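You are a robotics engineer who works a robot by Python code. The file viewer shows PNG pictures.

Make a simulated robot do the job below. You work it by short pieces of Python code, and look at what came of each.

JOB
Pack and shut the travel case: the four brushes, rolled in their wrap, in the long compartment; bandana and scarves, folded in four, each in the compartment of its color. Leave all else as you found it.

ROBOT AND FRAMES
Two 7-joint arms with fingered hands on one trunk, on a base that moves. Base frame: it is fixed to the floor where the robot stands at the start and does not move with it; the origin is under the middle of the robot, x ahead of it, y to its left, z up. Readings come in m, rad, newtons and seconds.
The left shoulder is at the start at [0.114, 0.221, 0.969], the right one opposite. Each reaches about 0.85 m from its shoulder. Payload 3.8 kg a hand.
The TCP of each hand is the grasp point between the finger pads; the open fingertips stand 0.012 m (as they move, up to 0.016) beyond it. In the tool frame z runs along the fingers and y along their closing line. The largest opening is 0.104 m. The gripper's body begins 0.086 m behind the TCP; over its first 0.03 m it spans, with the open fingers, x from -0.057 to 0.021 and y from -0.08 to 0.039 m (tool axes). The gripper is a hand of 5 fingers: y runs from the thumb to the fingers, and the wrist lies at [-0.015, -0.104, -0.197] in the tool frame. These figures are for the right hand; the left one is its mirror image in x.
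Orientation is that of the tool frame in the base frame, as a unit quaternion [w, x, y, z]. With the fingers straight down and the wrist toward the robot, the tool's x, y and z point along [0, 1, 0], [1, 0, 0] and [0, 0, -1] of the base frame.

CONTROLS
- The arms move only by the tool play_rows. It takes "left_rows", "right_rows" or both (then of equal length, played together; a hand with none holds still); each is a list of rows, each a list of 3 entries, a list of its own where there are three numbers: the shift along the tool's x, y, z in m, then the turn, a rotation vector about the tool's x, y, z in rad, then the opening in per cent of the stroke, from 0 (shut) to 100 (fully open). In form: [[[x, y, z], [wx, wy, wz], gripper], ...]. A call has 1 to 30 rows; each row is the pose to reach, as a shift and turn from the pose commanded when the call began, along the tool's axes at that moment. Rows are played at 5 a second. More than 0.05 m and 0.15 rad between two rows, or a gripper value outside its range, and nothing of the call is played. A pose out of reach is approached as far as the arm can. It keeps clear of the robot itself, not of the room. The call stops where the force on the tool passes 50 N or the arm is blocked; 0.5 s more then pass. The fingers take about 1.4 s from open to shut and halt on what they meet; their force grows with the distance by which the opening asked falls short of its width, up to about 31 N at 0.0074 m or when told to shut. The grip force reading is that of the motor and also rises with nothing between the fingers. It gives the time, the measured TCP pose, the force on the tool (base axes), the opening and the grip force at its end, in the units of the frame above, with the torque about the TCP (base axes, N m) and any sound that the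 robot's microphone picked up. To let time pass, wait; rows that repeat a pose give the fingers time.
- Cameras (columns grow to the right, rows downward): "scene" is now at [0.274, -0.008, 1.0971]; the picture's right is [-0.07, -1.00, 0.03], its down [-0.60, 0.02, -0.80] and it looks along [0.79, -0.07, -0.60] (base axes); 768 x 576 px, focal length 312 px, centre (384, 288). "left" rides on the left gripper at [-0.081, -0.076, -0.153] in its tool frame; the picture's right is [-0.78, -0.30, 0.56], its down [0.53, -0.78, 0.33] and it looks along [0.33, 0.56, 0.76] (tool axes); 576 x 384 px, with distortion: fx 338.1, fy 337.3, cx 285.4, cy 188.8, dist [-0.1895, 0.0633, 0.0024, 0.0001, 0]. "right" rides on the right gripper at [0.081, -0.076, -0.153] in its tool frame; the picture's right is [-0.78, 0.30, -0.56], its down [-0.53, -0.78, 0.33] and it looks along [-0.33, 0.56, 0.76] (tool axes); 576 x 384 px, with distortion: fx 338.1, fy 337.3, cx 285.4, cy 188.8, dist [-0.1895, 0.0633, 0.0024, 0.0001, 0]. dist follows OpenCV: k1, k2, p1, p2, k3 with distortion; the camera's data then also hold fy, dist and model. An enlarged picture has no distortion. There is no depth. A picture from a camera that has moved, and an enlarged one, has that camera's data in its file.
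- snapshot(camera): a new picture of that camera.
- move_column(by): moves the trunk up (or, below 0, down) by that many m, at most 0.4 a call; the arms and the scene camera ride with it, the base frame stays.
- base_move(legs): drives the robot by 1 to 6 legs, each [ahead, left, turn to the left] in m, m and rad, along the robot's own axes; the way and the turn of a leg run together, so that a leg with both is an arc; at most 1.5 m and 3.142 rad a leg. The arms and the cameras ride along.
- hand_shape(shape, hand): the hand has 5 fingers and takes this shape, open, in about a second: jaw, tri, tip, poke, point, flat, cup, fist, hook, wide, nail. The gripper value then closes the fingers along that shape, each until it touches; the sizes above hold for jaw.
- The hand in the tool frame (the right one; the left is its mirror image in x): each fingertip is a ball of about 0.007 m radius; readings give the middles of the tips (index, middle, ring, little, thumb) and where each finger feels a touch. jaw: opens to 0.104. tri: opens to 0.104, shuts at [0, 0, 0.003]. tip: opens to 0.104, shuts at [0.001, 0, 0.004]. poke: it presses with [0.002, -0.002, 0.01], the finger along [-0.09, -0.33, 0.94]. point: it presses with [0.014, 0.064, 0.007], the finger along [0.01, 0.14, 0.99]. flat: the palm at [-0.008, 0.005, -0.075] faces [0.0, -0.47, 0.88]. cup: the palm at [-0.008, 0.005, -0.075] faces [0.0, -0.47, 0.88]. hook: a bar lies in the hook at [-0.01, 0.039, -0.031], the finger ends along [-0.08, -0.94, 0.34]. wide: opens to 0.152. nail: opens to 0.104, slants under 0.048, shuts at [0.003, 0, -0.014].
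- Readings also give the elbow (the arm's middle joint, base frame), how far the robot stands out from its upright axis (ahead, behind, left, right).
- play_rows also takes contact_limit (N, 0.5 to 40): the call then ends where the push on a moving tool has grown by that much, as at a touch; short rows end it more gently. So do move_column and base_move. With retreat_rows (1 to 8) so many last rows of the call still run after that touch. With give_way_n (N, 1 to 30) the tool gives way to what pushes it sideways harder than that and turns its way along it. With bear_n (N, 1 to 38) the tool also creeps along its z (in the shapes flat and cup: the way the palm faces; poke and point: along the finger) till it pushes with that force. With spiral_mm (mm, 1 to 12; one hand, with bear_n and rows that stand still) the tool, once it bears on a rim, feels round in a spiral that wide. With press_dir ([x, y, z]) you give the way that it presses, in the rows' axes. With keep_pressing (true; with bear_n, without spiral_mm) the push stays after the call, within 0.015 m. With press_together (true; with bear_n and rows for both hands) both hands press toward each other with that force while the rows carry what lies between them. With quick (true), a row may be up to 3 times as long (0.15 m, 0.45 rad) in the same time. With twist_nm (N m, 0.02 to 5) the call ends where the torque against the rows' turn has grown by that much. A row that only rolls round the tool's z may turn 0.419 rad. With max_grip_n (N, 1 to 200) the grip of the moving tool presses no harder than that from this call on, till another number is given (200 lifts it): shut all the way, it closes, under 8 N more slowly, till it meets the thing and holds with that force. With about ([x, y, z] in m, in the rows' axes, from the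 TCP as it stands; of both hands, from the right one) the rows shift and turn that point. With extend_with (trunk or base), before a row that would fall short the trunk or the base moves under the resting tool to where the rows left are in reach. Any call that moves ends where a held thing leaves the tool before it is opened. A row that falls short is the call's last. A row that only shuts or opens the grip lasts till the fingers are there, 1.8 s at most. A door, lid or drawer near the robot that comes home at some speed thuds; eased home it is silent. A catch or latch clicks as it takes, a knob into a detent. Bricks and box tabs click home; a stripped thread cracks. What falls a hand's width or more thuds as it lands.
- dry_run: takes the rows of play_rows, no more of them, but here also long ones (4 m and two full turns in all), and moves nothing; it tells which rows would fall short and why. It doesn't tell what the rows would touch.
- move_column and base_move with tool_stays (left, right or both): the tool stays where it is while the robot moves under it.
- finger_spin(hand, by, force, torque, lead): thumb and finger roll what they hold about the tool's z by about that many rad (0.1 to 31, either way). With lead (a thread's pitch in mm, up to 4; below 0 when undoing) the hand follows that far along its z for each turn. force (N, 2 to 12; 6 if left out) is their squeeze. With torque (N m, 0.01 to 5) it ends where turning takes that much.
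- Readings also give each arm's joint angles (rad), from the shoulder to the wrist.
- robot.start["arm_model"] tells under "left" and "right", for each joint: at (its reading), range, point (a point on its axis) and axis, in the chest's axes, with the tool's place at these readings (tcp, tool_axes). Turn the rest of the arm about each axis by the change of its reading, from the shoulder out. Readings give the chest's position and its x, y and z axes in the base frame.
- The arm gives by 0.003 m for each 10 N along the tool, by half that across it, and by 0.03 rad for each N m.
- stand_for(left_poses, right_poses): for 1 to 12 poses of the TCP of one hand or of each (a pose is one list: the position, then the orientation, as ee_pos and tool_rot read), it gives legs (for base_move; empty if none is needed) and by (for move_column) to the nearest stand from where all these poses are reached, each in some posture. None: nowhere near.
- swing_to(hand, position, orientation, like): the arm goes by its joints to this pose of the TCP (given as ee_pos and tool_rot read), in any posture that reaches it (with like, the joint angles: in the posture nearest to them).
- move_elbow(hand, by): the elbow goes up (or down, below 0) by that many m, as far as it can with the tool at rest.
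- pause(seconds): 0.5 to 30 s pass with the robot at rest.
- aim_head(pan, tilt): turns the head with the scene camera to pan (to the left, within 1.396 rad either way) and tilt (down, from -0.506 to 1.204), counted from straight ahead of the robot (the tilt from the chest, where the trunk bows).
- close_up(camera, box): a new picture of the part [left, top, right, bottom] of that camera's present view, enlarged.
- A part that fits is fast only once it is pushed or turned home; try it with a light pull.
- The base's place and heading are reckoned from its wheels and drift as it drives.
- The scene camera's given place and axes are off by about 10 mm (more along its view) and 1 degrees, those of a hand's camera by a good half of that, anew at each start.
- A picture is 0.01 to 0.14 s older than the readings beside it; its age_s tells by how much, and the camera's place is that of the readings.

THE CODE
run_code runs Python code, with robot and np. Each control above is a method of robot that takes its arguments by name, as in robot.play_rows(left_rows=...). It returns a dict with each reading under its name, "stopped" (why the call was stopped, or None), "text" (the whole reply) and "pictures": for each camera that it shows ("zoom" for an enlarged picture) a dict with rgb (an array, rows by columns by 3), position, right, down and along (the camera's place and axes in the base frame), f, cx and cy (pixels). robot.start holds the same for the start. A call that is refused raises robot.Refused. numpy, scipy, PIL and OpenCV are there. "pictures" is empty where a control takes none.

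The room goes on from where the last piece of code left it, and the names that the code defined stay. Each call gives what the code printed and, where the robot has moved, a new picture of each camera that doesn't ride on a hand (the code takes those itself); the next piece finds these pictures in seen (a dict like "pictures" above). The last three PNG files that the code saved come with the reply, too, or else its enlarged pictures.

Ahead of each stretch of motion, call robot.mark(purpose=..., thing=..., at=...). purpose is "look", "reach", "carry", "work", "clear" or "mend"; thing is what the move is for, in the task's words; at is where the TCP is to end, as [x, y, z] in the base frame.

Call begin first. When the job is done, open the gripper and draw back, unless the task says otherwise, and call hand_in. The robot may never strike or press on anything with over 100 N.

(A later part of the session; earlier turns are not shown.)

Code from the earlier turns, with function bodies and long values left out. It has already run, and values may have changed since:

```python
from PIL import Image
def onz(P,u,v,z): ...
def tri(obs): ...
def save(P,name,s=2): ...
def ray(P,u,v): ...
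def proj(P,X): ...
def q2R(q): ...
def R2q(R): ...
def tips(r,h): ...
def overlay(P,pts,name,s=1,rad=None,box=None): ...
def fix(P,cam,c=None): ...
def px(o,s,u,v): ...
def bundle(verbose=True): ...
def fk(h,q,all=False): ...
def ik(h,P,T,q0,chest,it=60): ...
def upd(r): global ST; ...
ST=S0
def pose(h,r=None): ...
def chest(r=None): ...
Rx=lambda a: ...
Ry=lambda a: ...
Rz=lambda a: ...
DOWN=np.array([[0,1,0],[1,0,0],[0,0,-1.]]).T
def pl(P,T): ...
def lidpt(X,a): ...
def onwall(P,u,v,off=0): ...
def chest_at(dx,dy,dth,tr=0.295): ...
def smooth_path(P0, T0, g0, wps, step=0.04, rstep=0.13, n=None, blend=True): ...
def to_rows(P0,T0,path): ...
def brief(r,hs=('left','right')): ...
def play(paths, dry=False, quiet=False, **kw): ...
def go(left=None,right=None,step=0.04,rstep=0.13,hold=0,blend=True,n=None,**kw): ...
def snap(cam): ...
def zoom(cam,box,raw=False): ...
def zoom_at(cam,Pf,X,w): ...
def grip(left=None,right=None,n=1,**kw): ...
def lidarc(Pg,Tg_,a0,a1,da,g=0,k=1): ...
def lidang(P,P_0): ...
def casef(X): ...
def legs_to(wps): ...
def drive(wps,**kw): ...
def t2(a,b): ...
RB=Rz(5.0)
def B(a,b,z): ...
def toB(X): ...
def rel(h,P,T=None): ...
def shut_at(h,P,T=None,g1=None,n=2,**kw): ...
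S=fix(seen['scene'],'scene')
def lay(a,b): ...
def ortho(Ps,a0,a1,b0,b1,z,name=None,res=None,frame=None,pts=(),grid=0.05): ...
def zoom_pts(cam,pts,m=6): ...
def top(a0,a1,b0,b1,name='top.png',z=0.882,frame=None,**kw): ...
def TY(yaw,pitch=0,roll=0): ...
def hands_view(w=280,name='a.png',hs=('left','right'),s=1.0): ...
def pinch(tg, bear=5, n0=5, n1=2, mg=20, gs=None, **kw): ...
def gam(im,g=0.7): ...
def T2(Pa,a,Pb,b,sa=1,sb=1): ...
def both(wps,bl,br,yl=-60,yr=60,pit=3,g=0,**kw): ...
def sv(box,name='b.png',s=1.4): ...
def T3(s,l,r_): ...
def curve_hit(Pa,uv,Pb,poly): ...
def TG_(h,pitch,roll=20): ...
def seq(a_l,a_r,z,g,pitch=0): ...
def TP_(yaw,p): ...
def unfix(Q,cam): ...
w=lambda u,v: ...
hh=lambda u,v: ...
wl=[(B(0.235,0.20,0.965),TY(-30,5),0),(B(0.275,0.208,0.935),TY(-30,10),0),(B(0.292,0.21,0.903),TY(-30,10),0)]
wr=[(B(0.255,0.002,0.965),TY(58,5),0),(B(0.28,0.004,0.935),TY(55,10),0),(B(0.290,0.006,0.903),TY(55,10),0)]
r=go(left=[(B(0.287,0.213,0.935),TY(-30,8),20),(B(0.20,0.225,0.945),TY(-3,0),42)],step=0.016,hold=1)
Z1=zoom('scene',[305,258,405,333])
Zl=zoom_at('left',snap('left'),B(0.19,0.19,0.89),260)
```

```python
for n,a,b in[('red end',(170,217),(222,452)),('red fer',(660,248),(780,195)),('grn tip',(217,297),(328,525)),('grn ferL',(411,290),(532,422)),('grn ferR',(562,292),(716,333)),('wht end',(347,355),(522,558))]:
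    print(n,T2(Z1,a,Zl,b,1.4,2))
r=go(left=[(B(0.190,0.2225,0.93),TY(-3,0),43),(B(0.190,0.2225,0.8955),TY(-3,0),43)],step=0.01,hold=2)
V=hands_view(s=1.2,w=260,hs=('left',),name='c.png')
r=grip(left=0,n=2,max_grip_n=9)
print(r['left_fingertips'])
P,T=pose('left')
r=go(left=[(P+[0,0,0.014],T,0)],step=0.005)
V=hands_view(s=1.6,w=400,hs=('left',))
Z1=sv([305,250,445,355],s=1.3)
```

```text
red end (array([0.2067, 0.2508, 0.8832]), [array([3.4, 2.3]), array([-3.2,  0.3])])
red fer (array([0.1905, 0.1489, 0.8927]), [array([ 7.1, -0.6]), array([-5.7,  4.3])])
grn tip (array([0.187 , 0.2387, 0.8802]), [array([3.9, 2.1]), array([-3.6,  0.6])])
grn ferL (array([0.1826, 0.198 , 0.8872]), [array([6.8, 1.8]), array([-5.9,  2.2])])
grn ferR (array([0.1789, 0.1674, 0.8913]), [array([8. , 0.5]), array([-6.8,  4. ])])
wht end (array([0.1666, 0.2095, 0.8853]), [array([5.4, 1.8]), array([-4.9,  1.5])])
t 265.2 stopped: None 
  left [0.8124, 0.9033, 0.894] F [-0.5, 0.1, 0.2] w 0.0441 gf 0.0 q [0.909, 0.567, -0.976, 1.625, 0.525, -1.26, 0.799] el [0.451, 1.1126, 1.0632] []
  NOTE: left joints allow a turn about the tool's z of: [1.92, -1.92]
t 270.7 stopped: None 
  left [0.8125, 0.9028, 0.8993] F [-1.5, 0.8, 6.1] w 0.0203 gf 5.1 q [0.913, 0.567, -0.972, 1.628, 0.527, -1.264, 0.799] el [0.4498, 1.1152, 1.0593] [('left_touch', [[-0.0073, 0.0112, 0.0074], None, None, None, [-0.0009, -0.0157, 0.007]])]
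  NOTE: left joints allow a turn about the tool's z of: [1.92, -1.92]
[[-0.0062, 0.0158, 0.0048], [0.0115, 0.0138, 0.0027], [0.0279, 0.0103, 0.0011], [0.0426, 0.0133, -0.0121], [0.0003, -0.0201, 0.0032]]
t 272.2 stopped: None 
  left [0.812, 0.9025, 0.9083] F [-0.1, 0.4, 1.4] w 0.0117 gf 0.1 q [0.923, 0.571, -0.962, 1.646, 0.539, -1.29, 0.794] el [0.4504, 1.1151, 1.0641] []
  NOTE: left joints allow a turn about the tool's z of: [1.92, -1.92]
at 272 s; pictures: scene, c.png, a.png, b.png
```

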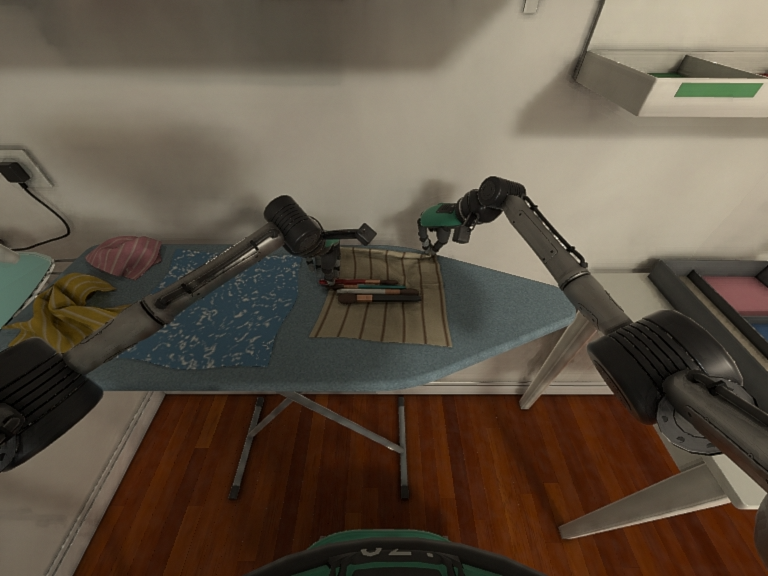

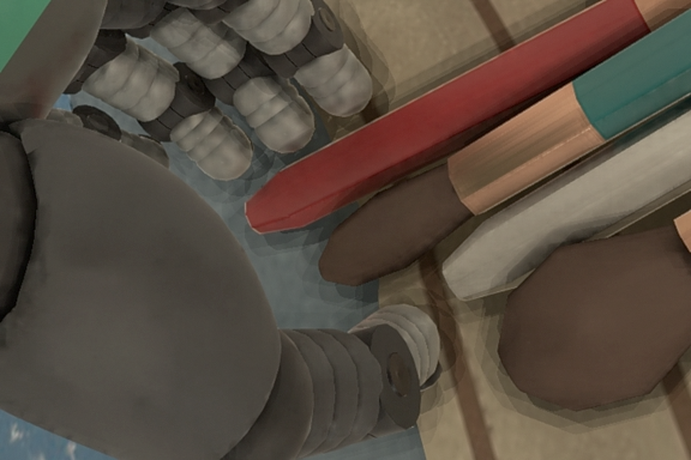

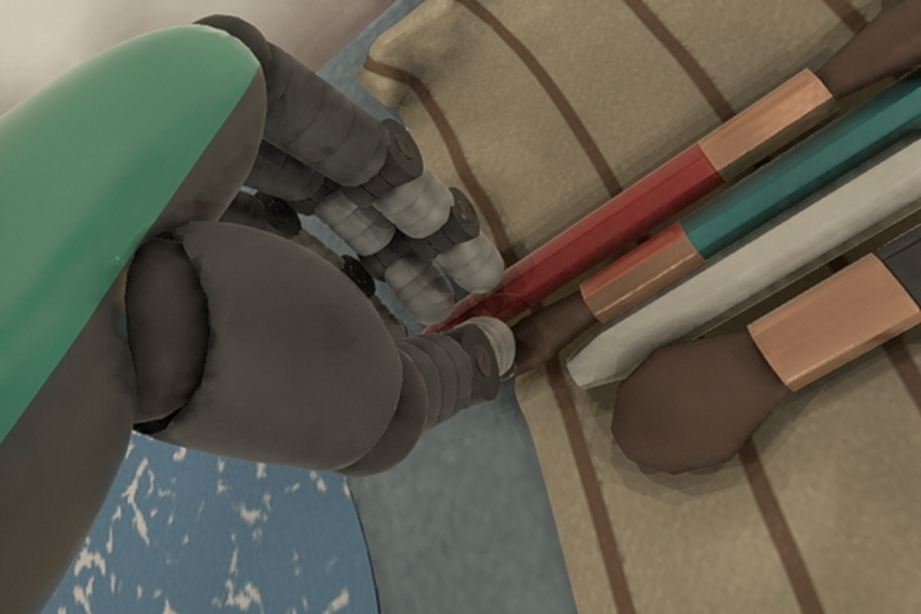

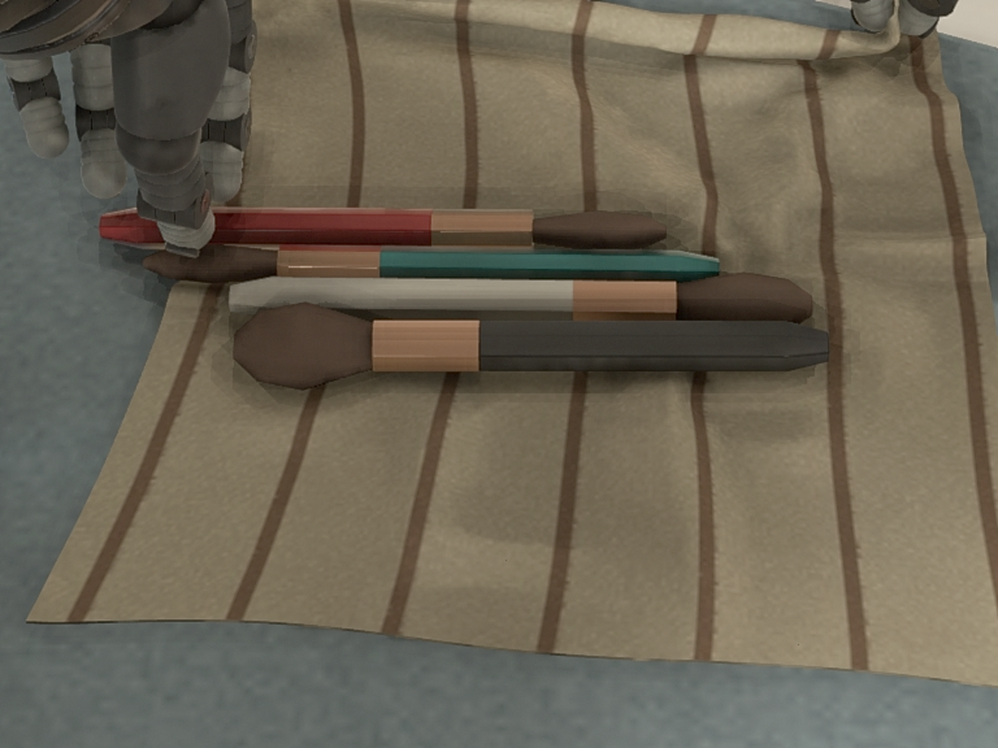

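```python
print('red',toB(onz(Z1,100/1.3,226/1.3,.8875)),toB(onz(Z1,666/1.3,231/1.3,.8885)),'green',toB(onz(Z1,143/1.3,265/1.3,.8875)),toB(onz(Z1,719/1.3,265/1.3,.8885)),'white',toB(onz(Z1,230/1.3,296/1.3,.8885)),'black',toB(onz(Z1,234/1.3,347/1.3,.8885)))
T=TY(0,0)
r=go(left=[(B(0.198,0.24,0.915),T,30),(B(0.207,0.247,0.912),T,32),(B(0.207,0.247,0.895),T,32)],step=0.006,hold=2)
print([toB(t) for t in tips(ST,'left')[[0,1,4]]])
r=go(left=[(B(0.229,0.242,0.895),T,32),(B(0.231,0.226,0.896),T,32)],step=0.006,hold=1)
V=hands_view(s=1.6,w=400,hs=('left',))
Z1=sv([305,250,445,355],s=1.3)
```

```text
red [0.1927 0.2529 0.8875] [0.1915 0.0825 0.8885] green [0.1764 0.2377 0.8875] [0.1774 0.0672 0.8885] white [0.1631 0.2103 0.8885] black [0.1431 0.2069 0.8885]
t 275.0 stopped: None 
  left [0.8267, 0.9311, 0.8937] F [0.2, -0.4, -0.7] w 0.0308 gf 0.0 q [0.913, 0.578, -0.944, 1.567, 0.527, -1.239, 0.789] el [0.4454, 1.1206, 1.0625] []
  NOTE: left joints allow a turn about the tool's z of: [1.745, -1.745]
[array([0.2287, 0.2415, 0.8892]), array([0.2296, 0.2591, 0.8897]), array([0.182 , 0.2482, 0.8905])]
t 277.1 stopped: None 
  left [0.8552, 0.911, 0.8979] F [1.0, 0.1, 0.1] w 0.0313 gf 0.1 q [0.972, 0.468, -0.955, 1.426, 0.511, -1.227, 0.763] el [0.4697, 1.0895, 1.0673] []
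  NOTE: left joints allow a turn about the tool's z of: [1.571, -1.396]
at 277 s; pictures: scene, a.png, b.png
```

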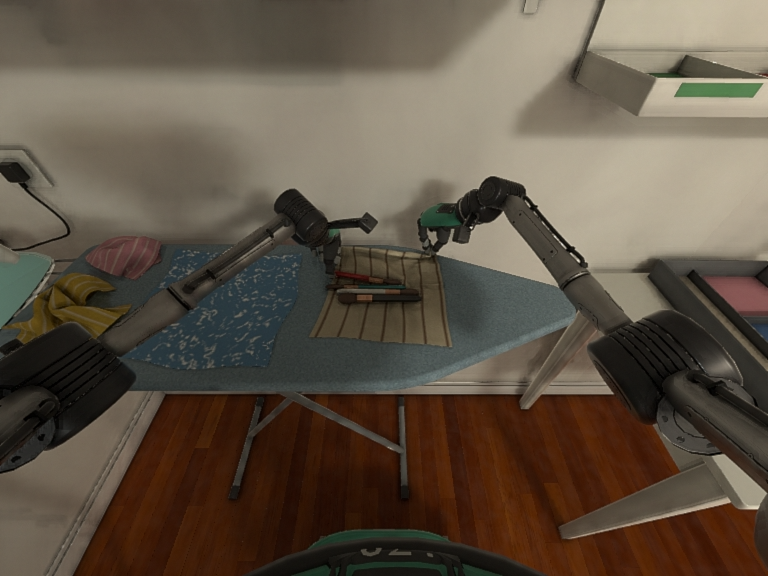

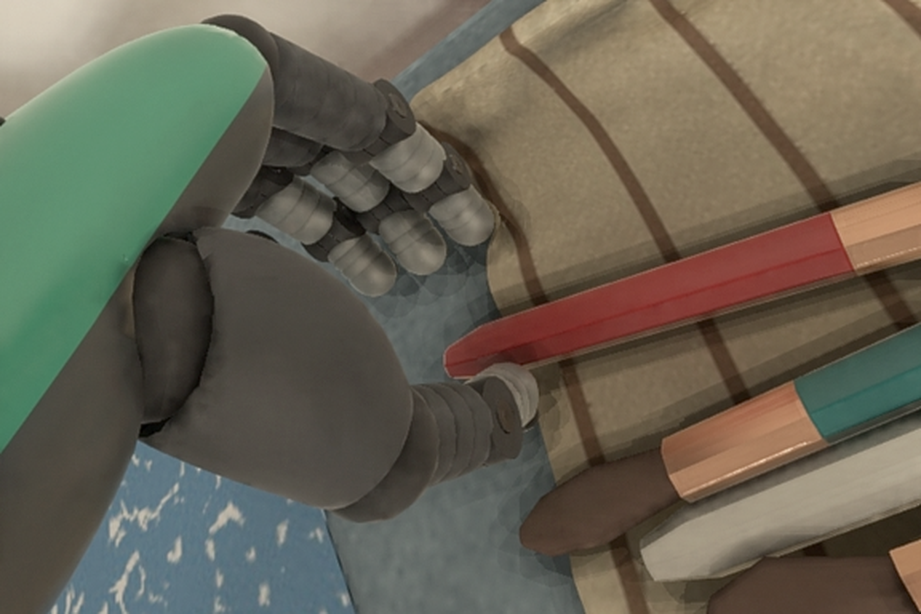

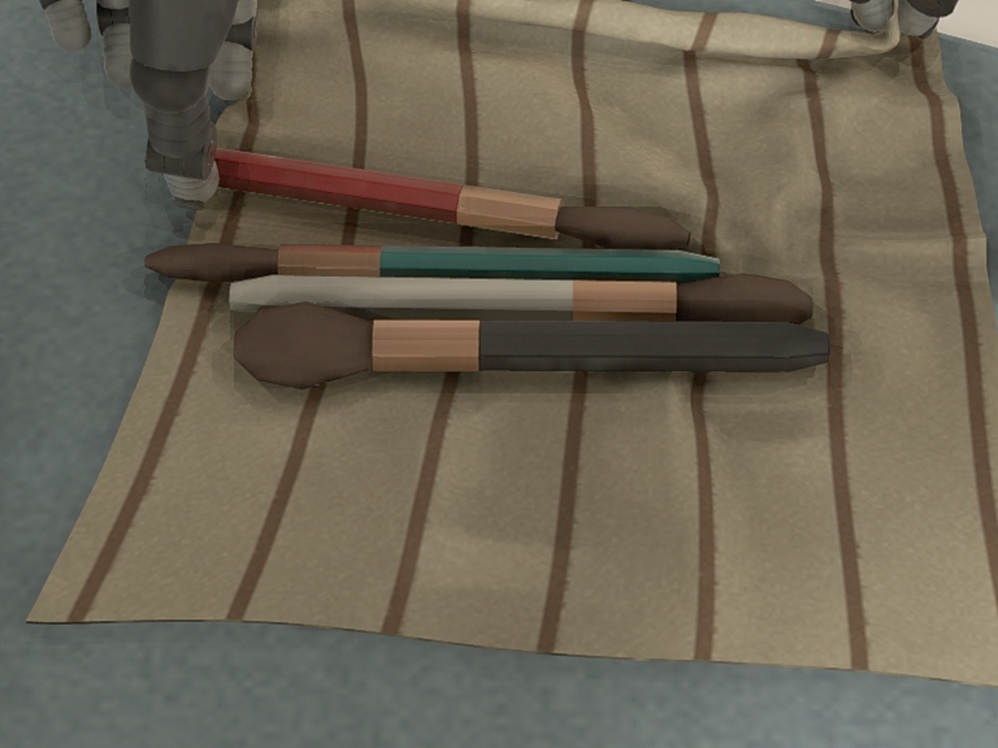

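```python
r=go(left=[(B(0.223,0.221,0.8955),TY(-6,0),16)],step=0.004,hold=2)
r=grip(left=0,n=2,max_grip_n=9)
print(r['left_fingertips'])
P,T=pose('left')
r=go(left=[(P+[0,0,0.012],T,0)],step=0.005)
V=hands_view(s=1.6,w=400,hs=('left',))
Z1=sv([305,250,445,355],s=1.3)
```

```text
t 278.8 stopped: None 
  left [0.846, 0.9059, 0.8951] F [0.0, -0.3, 0.6] w 0.0215 gf 9.4 q [0.951, 0.501, -0.956, 1.47, 0.555, -1.182, 0.677] el [0.4635, 1.0958, 1.0645] []
  NOTE: left joints allow a turn about the tool's z of: [1.571, -1.571]
t 280.2 stopped: None 
  left [0.8461, 0.9059, 0.8955] F [1.2, -0.2, 0.9] w 0.0136 gf 5.2 q [0.951, 0.501, -0.956, 1.47, 0.555, -1.182, 0.677] el [0.4635, 1.0958, 1.0645] [('left_touch', [[-0.0054, 0.0074, 0.0066], [0.0099, 0.0089, 0.0062], None, None, [-0.0014, -0.0055, 0.0056]])]
  NOTE: left joints allow a turn about the tool's z of: [1.571, -1.571]
[[-0.006, 0.0117, 0.0026], [0.011, 0.0144, 0.003], [0.0269, 0.0083, 0.0003], [0.0433, 0.0105, -0.0121], [-0.0005, -0.0106, 0.0021]]
t 281.5 stopped: stopped in row 4 (left hand): the held thing left the tool; the commanded pose is now the measured one 
  left [0.8468, 0.9068, 0.9036] F [-0.1, -0.3, -0.6] w 0.0 gf 2.1 q [0.962, 0.503, -0.949, 1.478, 0.564, -1.201, 0.674] el [0.4655, 1.1012, 1.066] []
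  NOTE: left joints allow a turn about the tool's z of: [1.571, -1.745] | stopped in row 4 (left hand): the held thing left the tool; the commanded pose is now the measured one
at 281 s; pictures: scene, a.png, b.png
```

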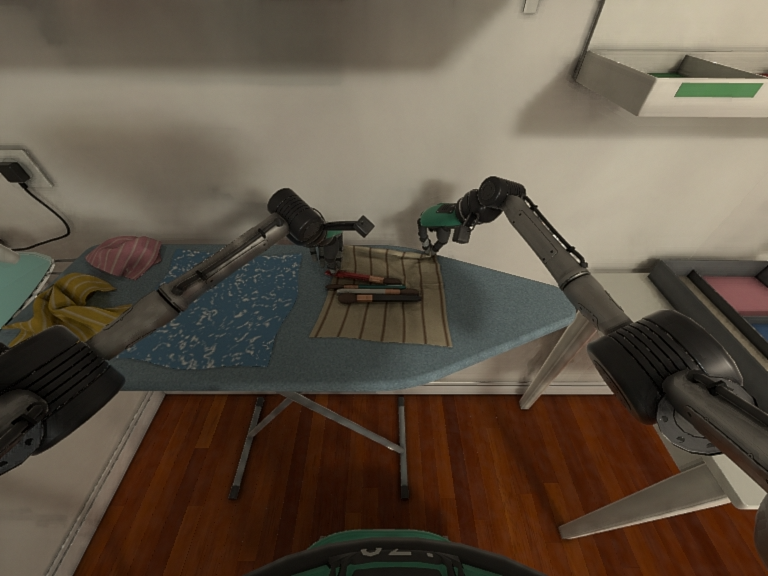

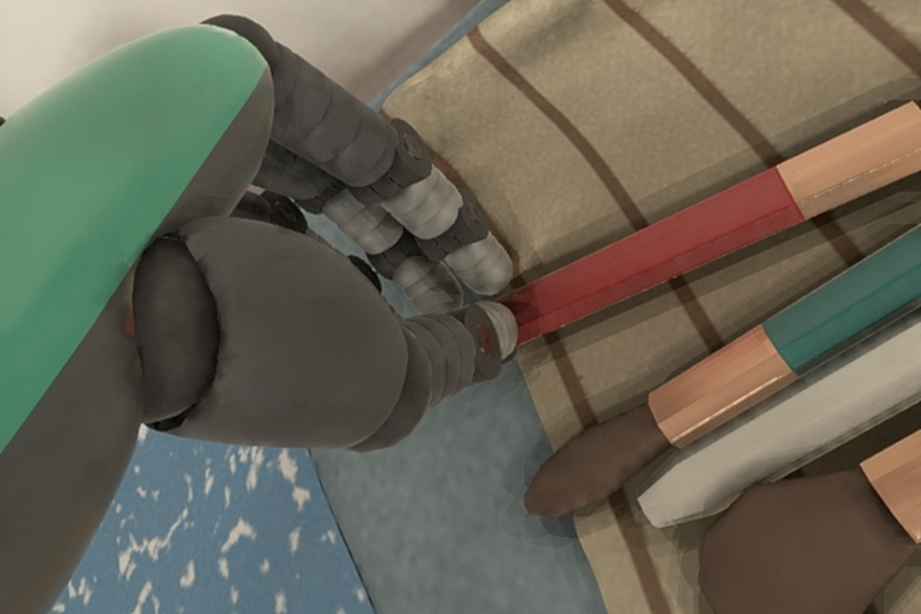

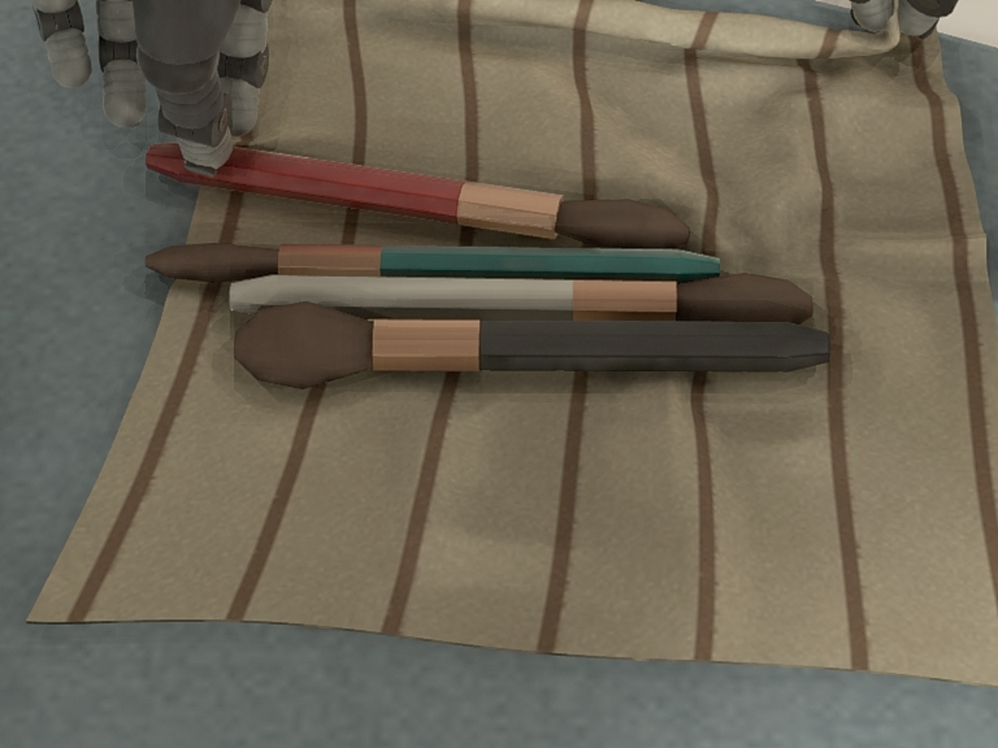

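```python
r=go(left=[(B(0.2195,0.221,0.903),TY(-8,0),24)],n=3,hold=2)
r=go(left=[(B(0.2195,0.221,0.8925),TY(-8,0),24)],step=0.004,hold=1)
r=shut_at('left',B(0.2195,0.221,0.891),TY(-8,0),16,n=4,max_grip_n=9)
print(r['left_fingertips'])
P,T=pose('left')
r=go(left=[(P+[0,0,0.014],T,0)],step=0.005)
V=hands_view(s=1.6,w=400,hs=('left',))
Z1=sv([305,250,445,355],s=1.3)
```

```text
t 282.7 stopped: None 
  left [0.8416, 0.9042, 0.9034] F [-0.1, -0.4, 0.8] w 0.0241 gf 0.2 q [0.958, 0.515, -0.948, 1.494, 0.59, -1.194, 0.637] el [0.4628, 1.1043, 1.0645] []
  NOTE: left joints allow a turn about the tool's z of: [1.571, -1.745]
t 283.9 stopped: None 
  left [0.8422, 0.9055, 0.8925] F [0.2, -1.0, 0.4] w 0.024 gf 0.1 q [0.946, 0.508, -0.951, 1.47, 0.586, -1.173, 0.63] el [0.4633, 1.1029, 1.064] []
  NOTE: left joints allow a turn about the tool's z of: [1.571, -1.745]
t 285.4 stopped: None 
  left [0.8419, 0.9055, 0.8908] F [0.8, -0.2, 3.0] w 0.0164 gf 9.3 q [0.944, 0.506, -0.951, 1.468, 0.585, -1.169, 0.63] el [0.4633, 1.1029, 1.064] [('left_touch', [[-0.0058, 0.0101, 0.0055], [0.0096, 0.0099, 0.0049], None, None, [-0.0008, -0.004, 0.0033]])]
  NOTE: left joints allow a turn about the tool's z of: [1.571, -1.745]
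[[-0.0055, 0.0145, 0.0039], [0.0112, 0.0163, 0.0046], [0.027, 0.0114, -0.0006], [0.0423, 0.0134, -0.0119], [-0.0009, -0.0097, 0.0017]]
t 286.7 stopped: None 
  left [0.8435, 0.9052, 0.9057] F [0.0, 0.3, -1.4] w 0.0158 gf 8.9 q [0.958, 0.511, -0.941, 1.491, 0.59, -1.197, 0.63] el [0.4603, 1.1035, 1.0654] [('left_touch', [[-0.0054, 0.0091, 0.0054], [0.01, 0.0101, 0.0047], None, None, [-0.0015, -0.0055, 0.004]])]
  NOTE: left joints allow a turn about the tool's z of: [1.571, -1.745]
at 289 s; pictures: scene, a.png, b.png
```

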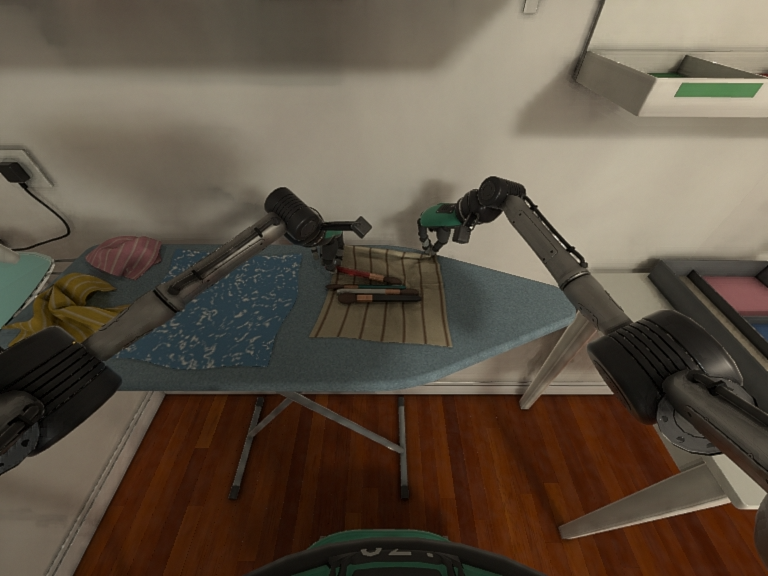

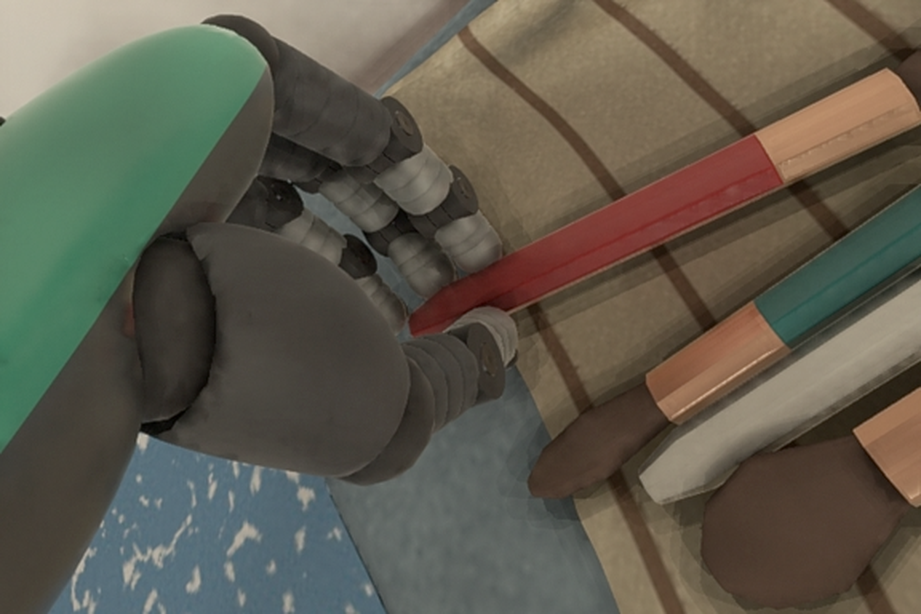

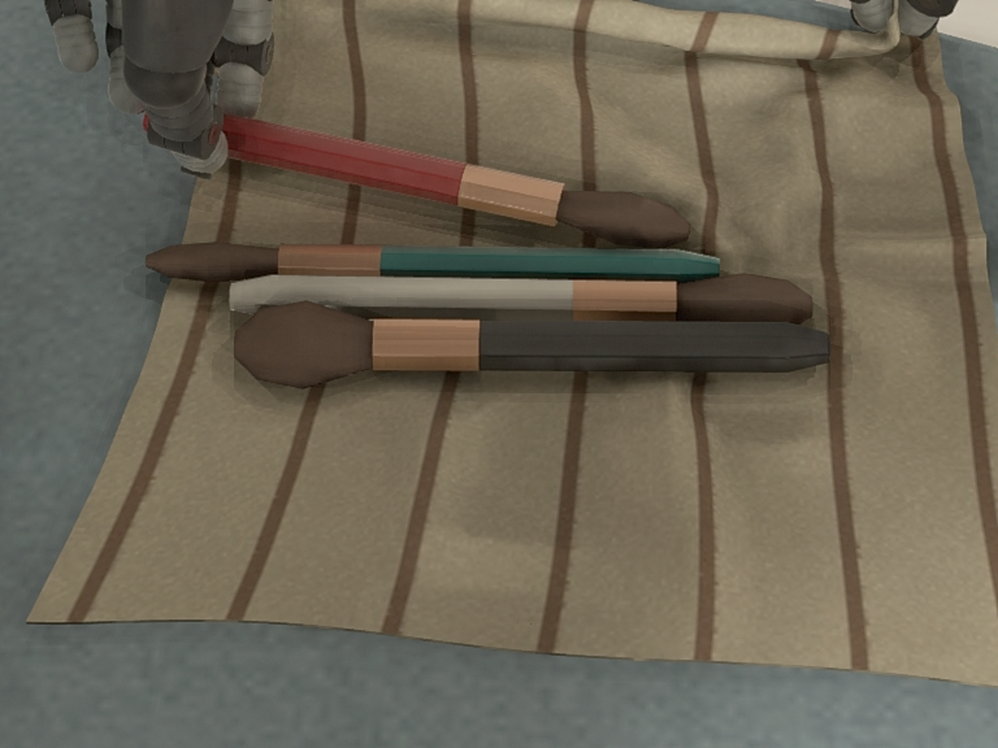

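```python
T=RB@Rx(-4)@Rz(2.5)@DOWN
r=go(left=[(B(0.222,0.205,0.908),T,0),(B(0.221,0.174,0.906),T,0),(B(0.221,0.174,0.8955),TY(2.5,0),0)],step=0.008,hold=1)
r=grip(left=21)
r=go(left=[(B(0.221,0.175,0.918),TY(0,0),24),(B(0.1775,0.2225,0.918),TY(0,0),25),(B(0.1775,0.2225,0.8925),TY(0,0),25)],step=0.009,hold=2)
V=hands_view(s=1.6,w=400,hs=('left',))
Z1=sv([305,250,445,355],s=1.3)
```

```text
t 294.1 stopped: None 
  left [0.8482, 0.8593, 0.8955] F [-0.4, -0.3, 0.6] w 0.0158 gf 9.5 q [0.97, 0.347, -0.981, 1.41, 0.407, -1.306, 0.878] el [0.4841, 1.0564, 1.0575] [('left_touch', [[-0.0046, 0.009, 0.0049], [0.0093, 0.0109, 0.0064], None, None, [-0.0013, -0.0049, 0.0034]])]
  NOTE: left joints allow a turn about the tool's z of: [1.745, -1.396]
t 295.8 stopped: None 
  left [0.8481, 0.8596, 0.8956] F [-0.6, 0.0, -0.9] w 0.021 gf 0.0 q [0.97, 0.349, -0.981, 1.412, 0.407, -1.306, 0.876] el [0.4841, 1.0564, 1.0575] []
  NOTE: left joints allow a turn about the tool's z of: [1.745, -1.396]
t 299.4 stopped: None 
  left [0.7993, 0.9023, 0.8919] F [0.0, 0.7, 0.6] w 0.0243 gf 0.1 q [0.859, 0.569, -0.946, 1.682, 0.459, -1.311, 0.866] el [0.443, 1.1144, 1.0511] []
  NOTE: left joints allow a turn about the tool's z of: [2.094, -2.094]
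at 301 s; pictures: scene, a.png, b.png
```

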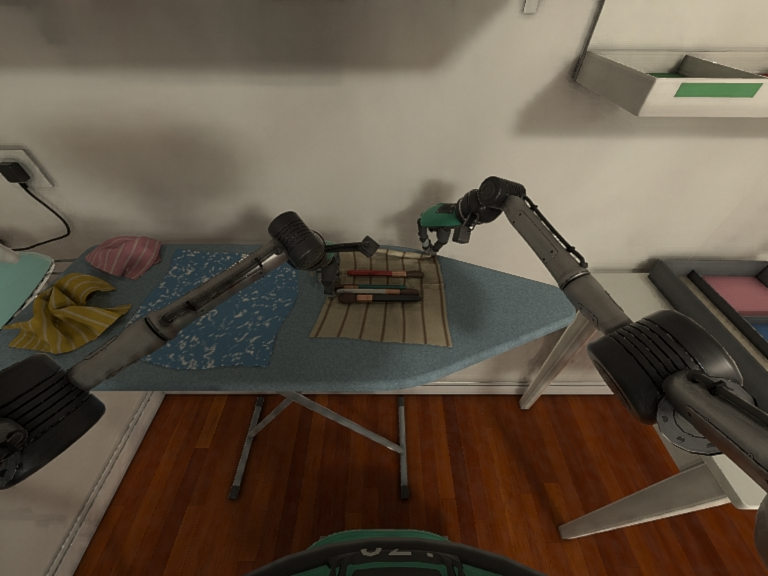

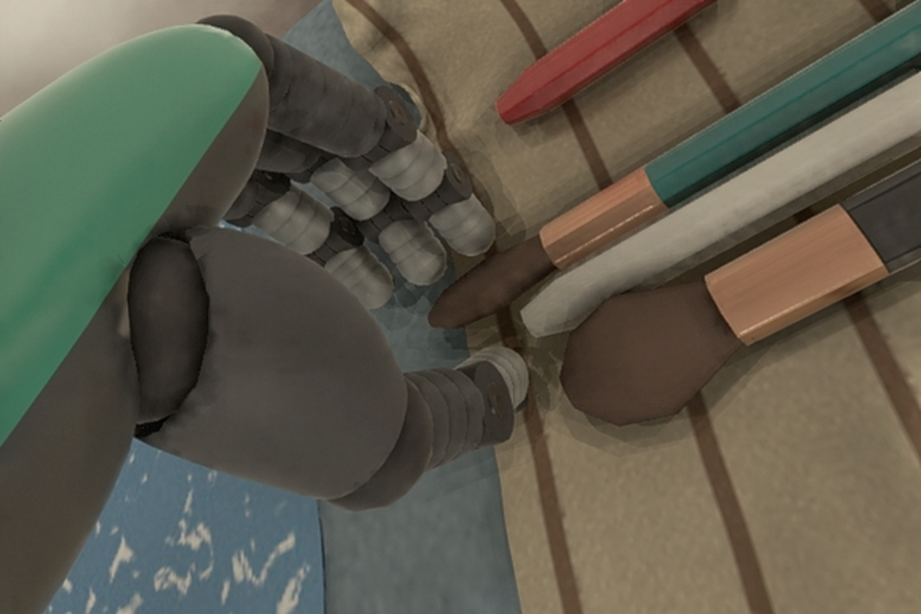

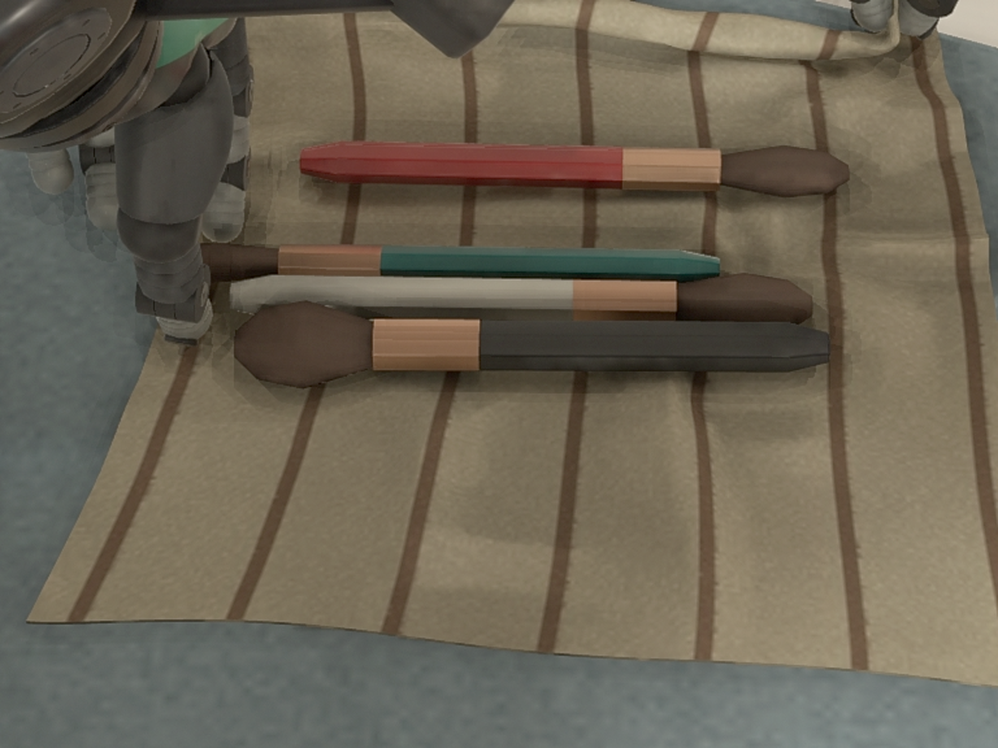

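```python
r=shut_at('left',B(0.178,0.2225,0.891),TY(0,0),16,n=4,max_grip_n=7)
print(r['left_fingertips'])
if r['left_gripper_width']>0.004:
    T=TY(0,0)
    r=go(left=[(B(0.1785,0.2225,0.8945),T,0),(B(0.1785,0.208,0.895),T,0),(B(0.186,0.208,0.908),T,0),(B(0.190,0.181,0.908),T,0),(B(0.191,0.181,0.902),T,0)],step=0.005,blend=False)
V=hands_view(s=1.6,w=400,hs=('left',))
Z1=sv([305,250,445,355],s=1.3)
```

```text
t 306.0 stopped: None 
  left [0.802, 0.9034, 0.8918] F [0.2, 0.0, 3.1] w 0.0149 gf 7.0 q [0.86, 0.564, -0.946, 1.672, 0.459, -1.306, 0.862] el [0.4437, 1.1164, 1.0534] [('left_touch', [[-0.0063, 0.01, 0.0059], [0.0075, 0.0079, 0.0057], None, None, [-0.0018, -0.0047, 0.0025]])]
  NOTE: left joints allow a turn about the tool's z of: [2.094, -1.92]
[[-0.0063, 0.0159, 0.0045], [0.0116, 0.0123, 0.0028], [0.0272, 0.0097, 0.0002], [0.0429, 0.0121, -0.0119], [-0.001, -0.0111, 0.0023]]
t 308.6 stopped: stopped in row 9 (left hand): the held thing left the tool; the commanded pose is now the measured one 
  left [0.8104, 0.8884, 0.9064] F [0.3, 0.6, 0.7] w 0.0 gf 4.0 q [0.897, 0.511, -0.944, 1.644, 0.457, -1.346, 0.857] el [0.4521, 1.1003, 1.054] [('left_touch', [None, None, None, None, [-0.0023, -0.0095, 0.0107]])]
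  NOTE: left joints allow a turn about the tool's z of: [2.094, -1.92] | stopped in row 9 (left hand): the held thing left the tool; the commanded pose is now the measured one
at 310 s; pictures: scene, a.png, b.png
```

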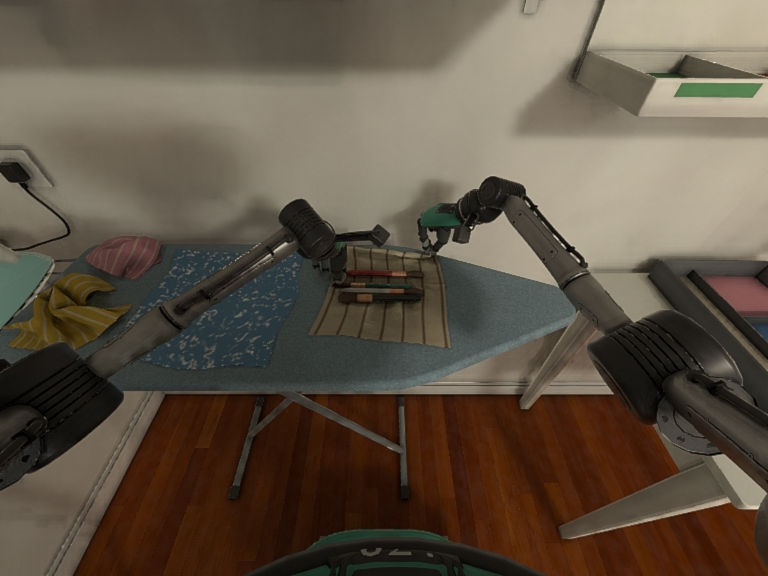

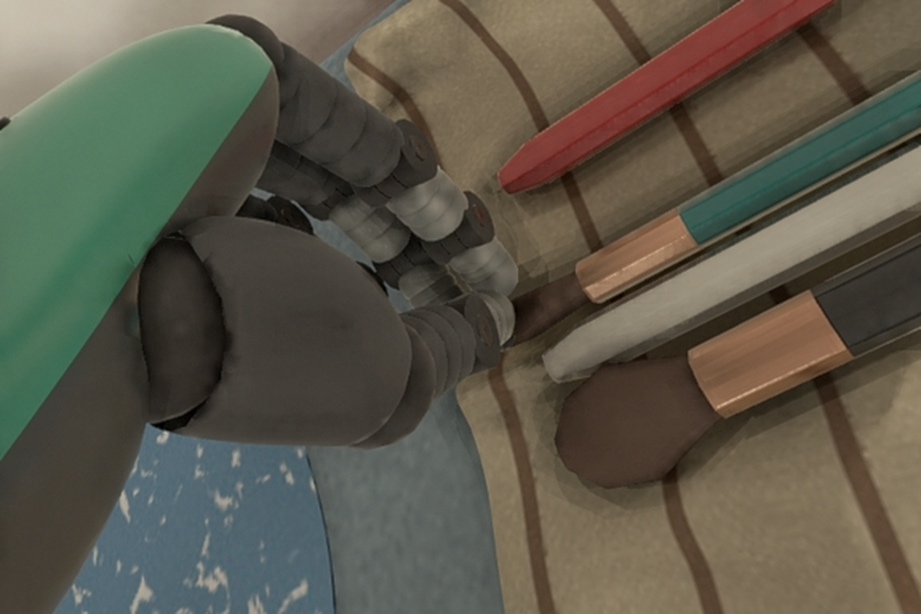

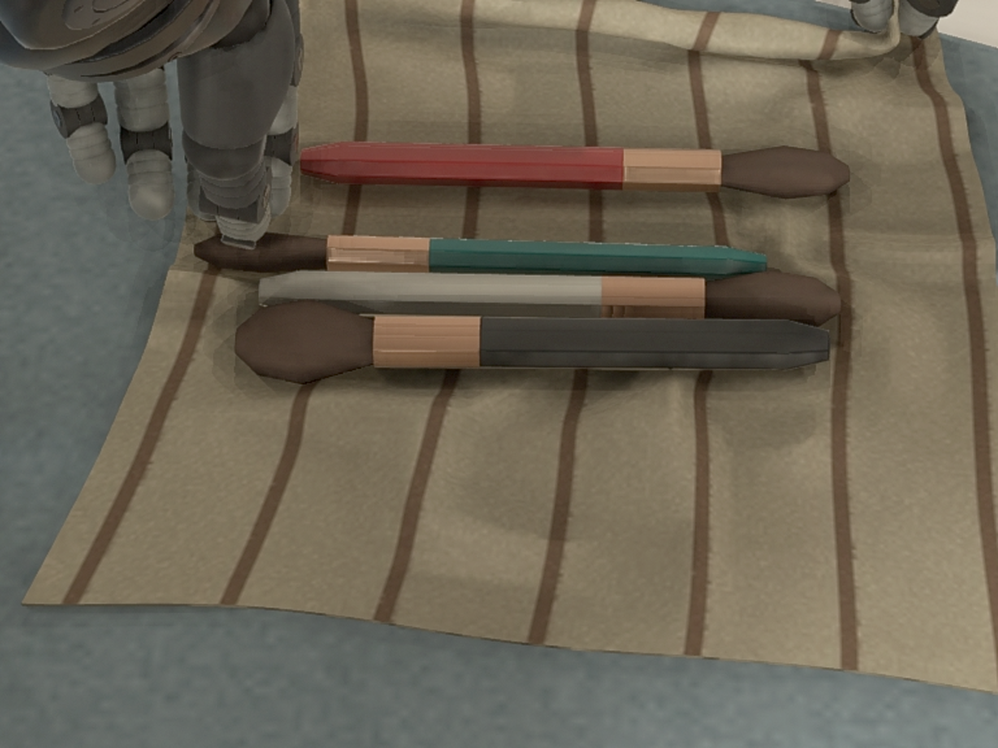

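```python
import inspect
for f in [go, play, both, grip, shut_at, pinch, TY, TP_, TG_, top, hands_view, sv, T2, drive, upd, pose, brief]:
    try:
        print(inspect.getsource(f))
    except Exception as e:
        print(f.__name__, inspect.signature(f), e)
print(ST.keys())
```

```text
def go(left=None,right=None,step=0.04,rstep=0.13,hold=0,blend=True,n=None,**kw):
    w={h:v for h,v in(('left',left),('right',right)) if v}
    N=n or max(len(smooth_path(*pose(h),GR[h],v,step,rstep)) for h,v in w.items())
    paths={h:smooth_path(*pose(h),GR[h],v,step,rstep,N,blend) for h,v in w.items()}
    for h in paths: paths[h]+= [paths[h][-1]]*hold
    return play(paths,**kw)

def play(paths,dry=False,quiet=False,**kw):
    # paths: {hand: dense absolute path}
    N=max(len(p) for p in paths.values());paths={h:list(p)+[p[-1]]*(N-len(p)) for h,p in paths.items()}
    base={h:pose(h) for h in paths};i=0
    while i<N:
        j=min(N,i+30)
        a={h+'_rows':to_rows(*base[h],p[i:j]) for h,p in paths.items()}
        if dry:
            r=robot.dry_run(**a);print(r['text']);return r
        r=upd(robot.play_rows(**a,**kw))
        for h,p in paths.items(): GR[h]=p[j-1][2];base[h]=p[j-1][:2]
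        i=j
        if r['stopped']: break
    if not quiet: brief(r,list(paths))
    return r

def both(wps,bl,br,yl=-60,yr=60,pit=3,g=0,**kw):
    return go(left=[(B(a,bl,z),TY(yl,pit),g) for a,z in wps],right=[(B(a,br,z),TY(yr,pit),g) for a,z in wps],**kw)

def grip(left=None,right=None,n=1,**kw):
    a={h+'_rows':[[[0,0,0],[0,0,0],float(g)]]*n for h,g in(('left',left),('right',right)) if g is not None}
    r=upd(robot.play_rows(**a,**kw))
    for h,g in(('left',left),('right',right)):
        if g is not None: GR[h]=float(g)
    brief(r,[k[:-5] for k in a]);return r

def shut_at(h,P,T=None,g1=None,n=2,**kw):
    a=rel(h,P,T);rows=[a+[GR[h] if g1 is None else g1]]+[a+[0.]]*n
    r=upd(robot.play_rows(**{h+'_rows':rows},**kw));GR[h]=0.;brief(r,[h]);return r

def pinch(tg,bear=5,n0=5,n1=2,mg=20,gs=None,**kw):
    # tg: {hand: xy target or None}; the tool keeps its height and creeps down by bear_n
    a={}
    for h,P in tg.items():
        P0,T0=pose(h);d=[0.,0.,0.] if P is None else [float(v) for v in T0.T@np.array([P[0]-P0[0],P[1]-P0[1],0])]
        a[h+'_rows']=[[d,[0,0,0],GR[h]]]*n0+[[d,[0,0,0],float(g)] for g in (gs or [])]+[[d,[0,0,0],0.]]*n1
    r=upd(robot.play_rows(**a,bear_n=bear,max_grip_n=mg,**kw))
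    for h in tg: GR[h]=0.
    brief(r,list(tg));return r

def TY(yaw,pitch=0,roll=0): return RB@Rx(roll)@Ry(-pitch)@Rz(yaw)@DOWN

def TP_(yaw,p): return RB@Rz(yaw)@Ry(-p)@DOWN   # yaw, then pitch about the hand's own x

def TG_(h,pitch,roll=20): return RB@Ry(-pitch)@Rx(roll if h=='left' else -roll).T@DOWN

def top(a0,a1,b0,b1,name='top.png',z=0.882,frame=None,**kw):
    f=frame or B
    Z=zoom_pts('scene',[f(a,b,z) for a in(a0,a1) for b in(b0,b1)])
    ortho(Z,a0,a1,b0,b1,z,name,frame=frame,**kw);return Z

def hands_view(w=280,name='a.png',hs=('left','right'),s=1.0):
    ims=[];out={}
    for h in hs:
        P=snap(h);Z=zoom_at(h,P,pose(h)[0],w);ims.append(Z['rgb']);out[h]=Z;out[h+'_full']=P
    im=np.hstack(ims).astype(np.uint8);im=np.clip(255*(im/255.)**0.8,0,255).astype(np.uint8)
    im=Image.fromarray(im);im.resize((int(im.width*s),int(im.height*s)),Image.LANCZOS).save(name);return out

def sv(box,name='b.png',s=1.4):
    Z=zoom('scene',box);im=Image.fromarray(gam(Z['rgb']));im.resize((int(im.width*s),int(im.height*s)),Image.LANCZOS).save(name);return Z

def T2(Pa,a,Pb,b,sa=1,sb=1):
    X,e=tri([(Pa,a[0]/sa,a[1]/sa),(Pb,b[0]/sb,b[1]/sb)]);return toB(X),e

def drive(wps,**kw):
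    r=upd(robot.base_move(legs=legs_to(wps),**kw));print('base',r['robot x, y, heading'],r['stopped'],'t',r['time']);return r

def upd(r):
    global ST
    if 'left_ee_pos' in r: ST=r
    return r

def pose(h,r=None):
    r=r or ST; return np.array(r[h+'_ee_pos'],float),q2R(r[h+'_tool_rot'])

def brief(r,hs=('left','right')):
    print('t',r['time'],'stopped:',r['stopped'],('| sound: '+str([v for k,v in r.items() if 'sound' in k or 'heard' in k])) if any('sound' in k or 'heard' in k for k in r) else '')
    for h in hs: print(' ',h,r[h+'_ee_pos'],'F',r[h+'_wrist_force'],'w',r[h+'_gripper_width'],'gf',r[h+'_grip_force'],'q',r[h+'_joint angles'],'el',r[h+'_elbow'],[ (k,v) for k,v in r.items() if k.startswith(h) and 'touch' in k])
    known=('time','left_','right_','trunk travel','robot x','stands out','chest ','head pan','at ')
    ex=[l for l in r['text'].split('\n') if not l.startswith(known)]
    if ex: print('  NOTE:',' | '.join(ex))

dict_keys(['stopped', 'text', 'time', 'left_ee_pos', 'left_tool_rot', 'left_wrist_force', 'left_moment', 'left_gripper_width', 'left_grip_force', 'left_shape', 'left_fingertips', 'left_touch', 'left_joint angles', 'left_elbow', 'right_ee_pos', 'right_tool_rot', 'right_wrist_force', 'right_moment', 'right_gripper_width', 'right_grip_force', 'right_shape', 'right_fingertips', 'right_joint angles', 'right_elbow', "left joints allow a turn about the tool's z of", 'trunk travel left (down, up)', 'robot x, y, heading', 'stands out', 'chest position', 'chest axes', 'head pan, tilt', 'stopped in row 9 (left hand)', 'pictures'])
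at 310 s; pictures: none, as the robot has not moved
```

```python
S=snap('scene');save(S['rgb'],'c.png')
Z=top(-0.05,0.37,-0.08,0.32)
H=hands_view(w=380)
brief(ST)
print(ST['left_touch'], ST['left_fingertips'])
```

```text
Traceback (most recent call last):
  File "code97", line 1, in <module>
    S=snap('scene');save(S['rgb'],'c.png')
                    ~~~~^^^^^^^^^^^^^^^^^^
  File "code5", line 8, in save
    im=Image.fromarray(np.array(P['rgb']).astype(np.uint8)); im=im.resize((int(im.width*s),int(im.height*s)),Image.LANCZOS); im.save(name)
                                ~^^^^^^^
IndexError: only integers, slices (`:`), ellipsis (`...`), numpy.newaxis (`None`) and integer or boolean arrays are valid indices
at 310 s; pictures: none, as the robot has not moved
```

```python
S=snap('scene');save(S,'c.png',1.3)
Z=top(-0.05,0.37,-0.08,0.32)
H=hands_view(w=380)
brief(ST)
print(ST['left_touch'], ST['left_fingertips'])
```

```text
t 308.6 stopped: stopped in row 9 (left hand): the held thing left the tool; the commanded pose is now the measured one 
  left [0.8104, 0.8884, 0.9064] F [0.3, 0.6, 0.7] w 0.0 gf 4.0 q [0.897, 0.511, -0.944, 1.644, 0.457, -1.346, 0.857] el [0.4521, 1.1003, 1.054] [('left_touch', [None, None, None, None, [-0.0023, -0.0095, 0.0107]])]
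  right [0.9301, 0.6963, 0.9031] F [-1.0, 0.9, -0.2] w 0.0001 gf 15.5 q [0.993, 0.257, -0.592, 0.962, 0.995, -1.045, -0.771] el [0.5461, 0.4847, 1.0655] []
  NOTE: left joints allow a turn about the tool's z of: [2.094, -1.92] | stopped in row 9 (left hand): the held thing left the tool; the commanded pose is now the measured one
[None, None, None, None, [-0.0023, -0.0095, 0.0107]] [[-0.0063, 0.0071, 0.004], [0.0115, 0.0052, 0.0045], [0.027, 0.0045, 0.0006], [0.0416, 0.0059, -0.011], [-0.0004, -0.0071, 0.003]]
at 310 s; pictures: c.png, top.png, a.png
```

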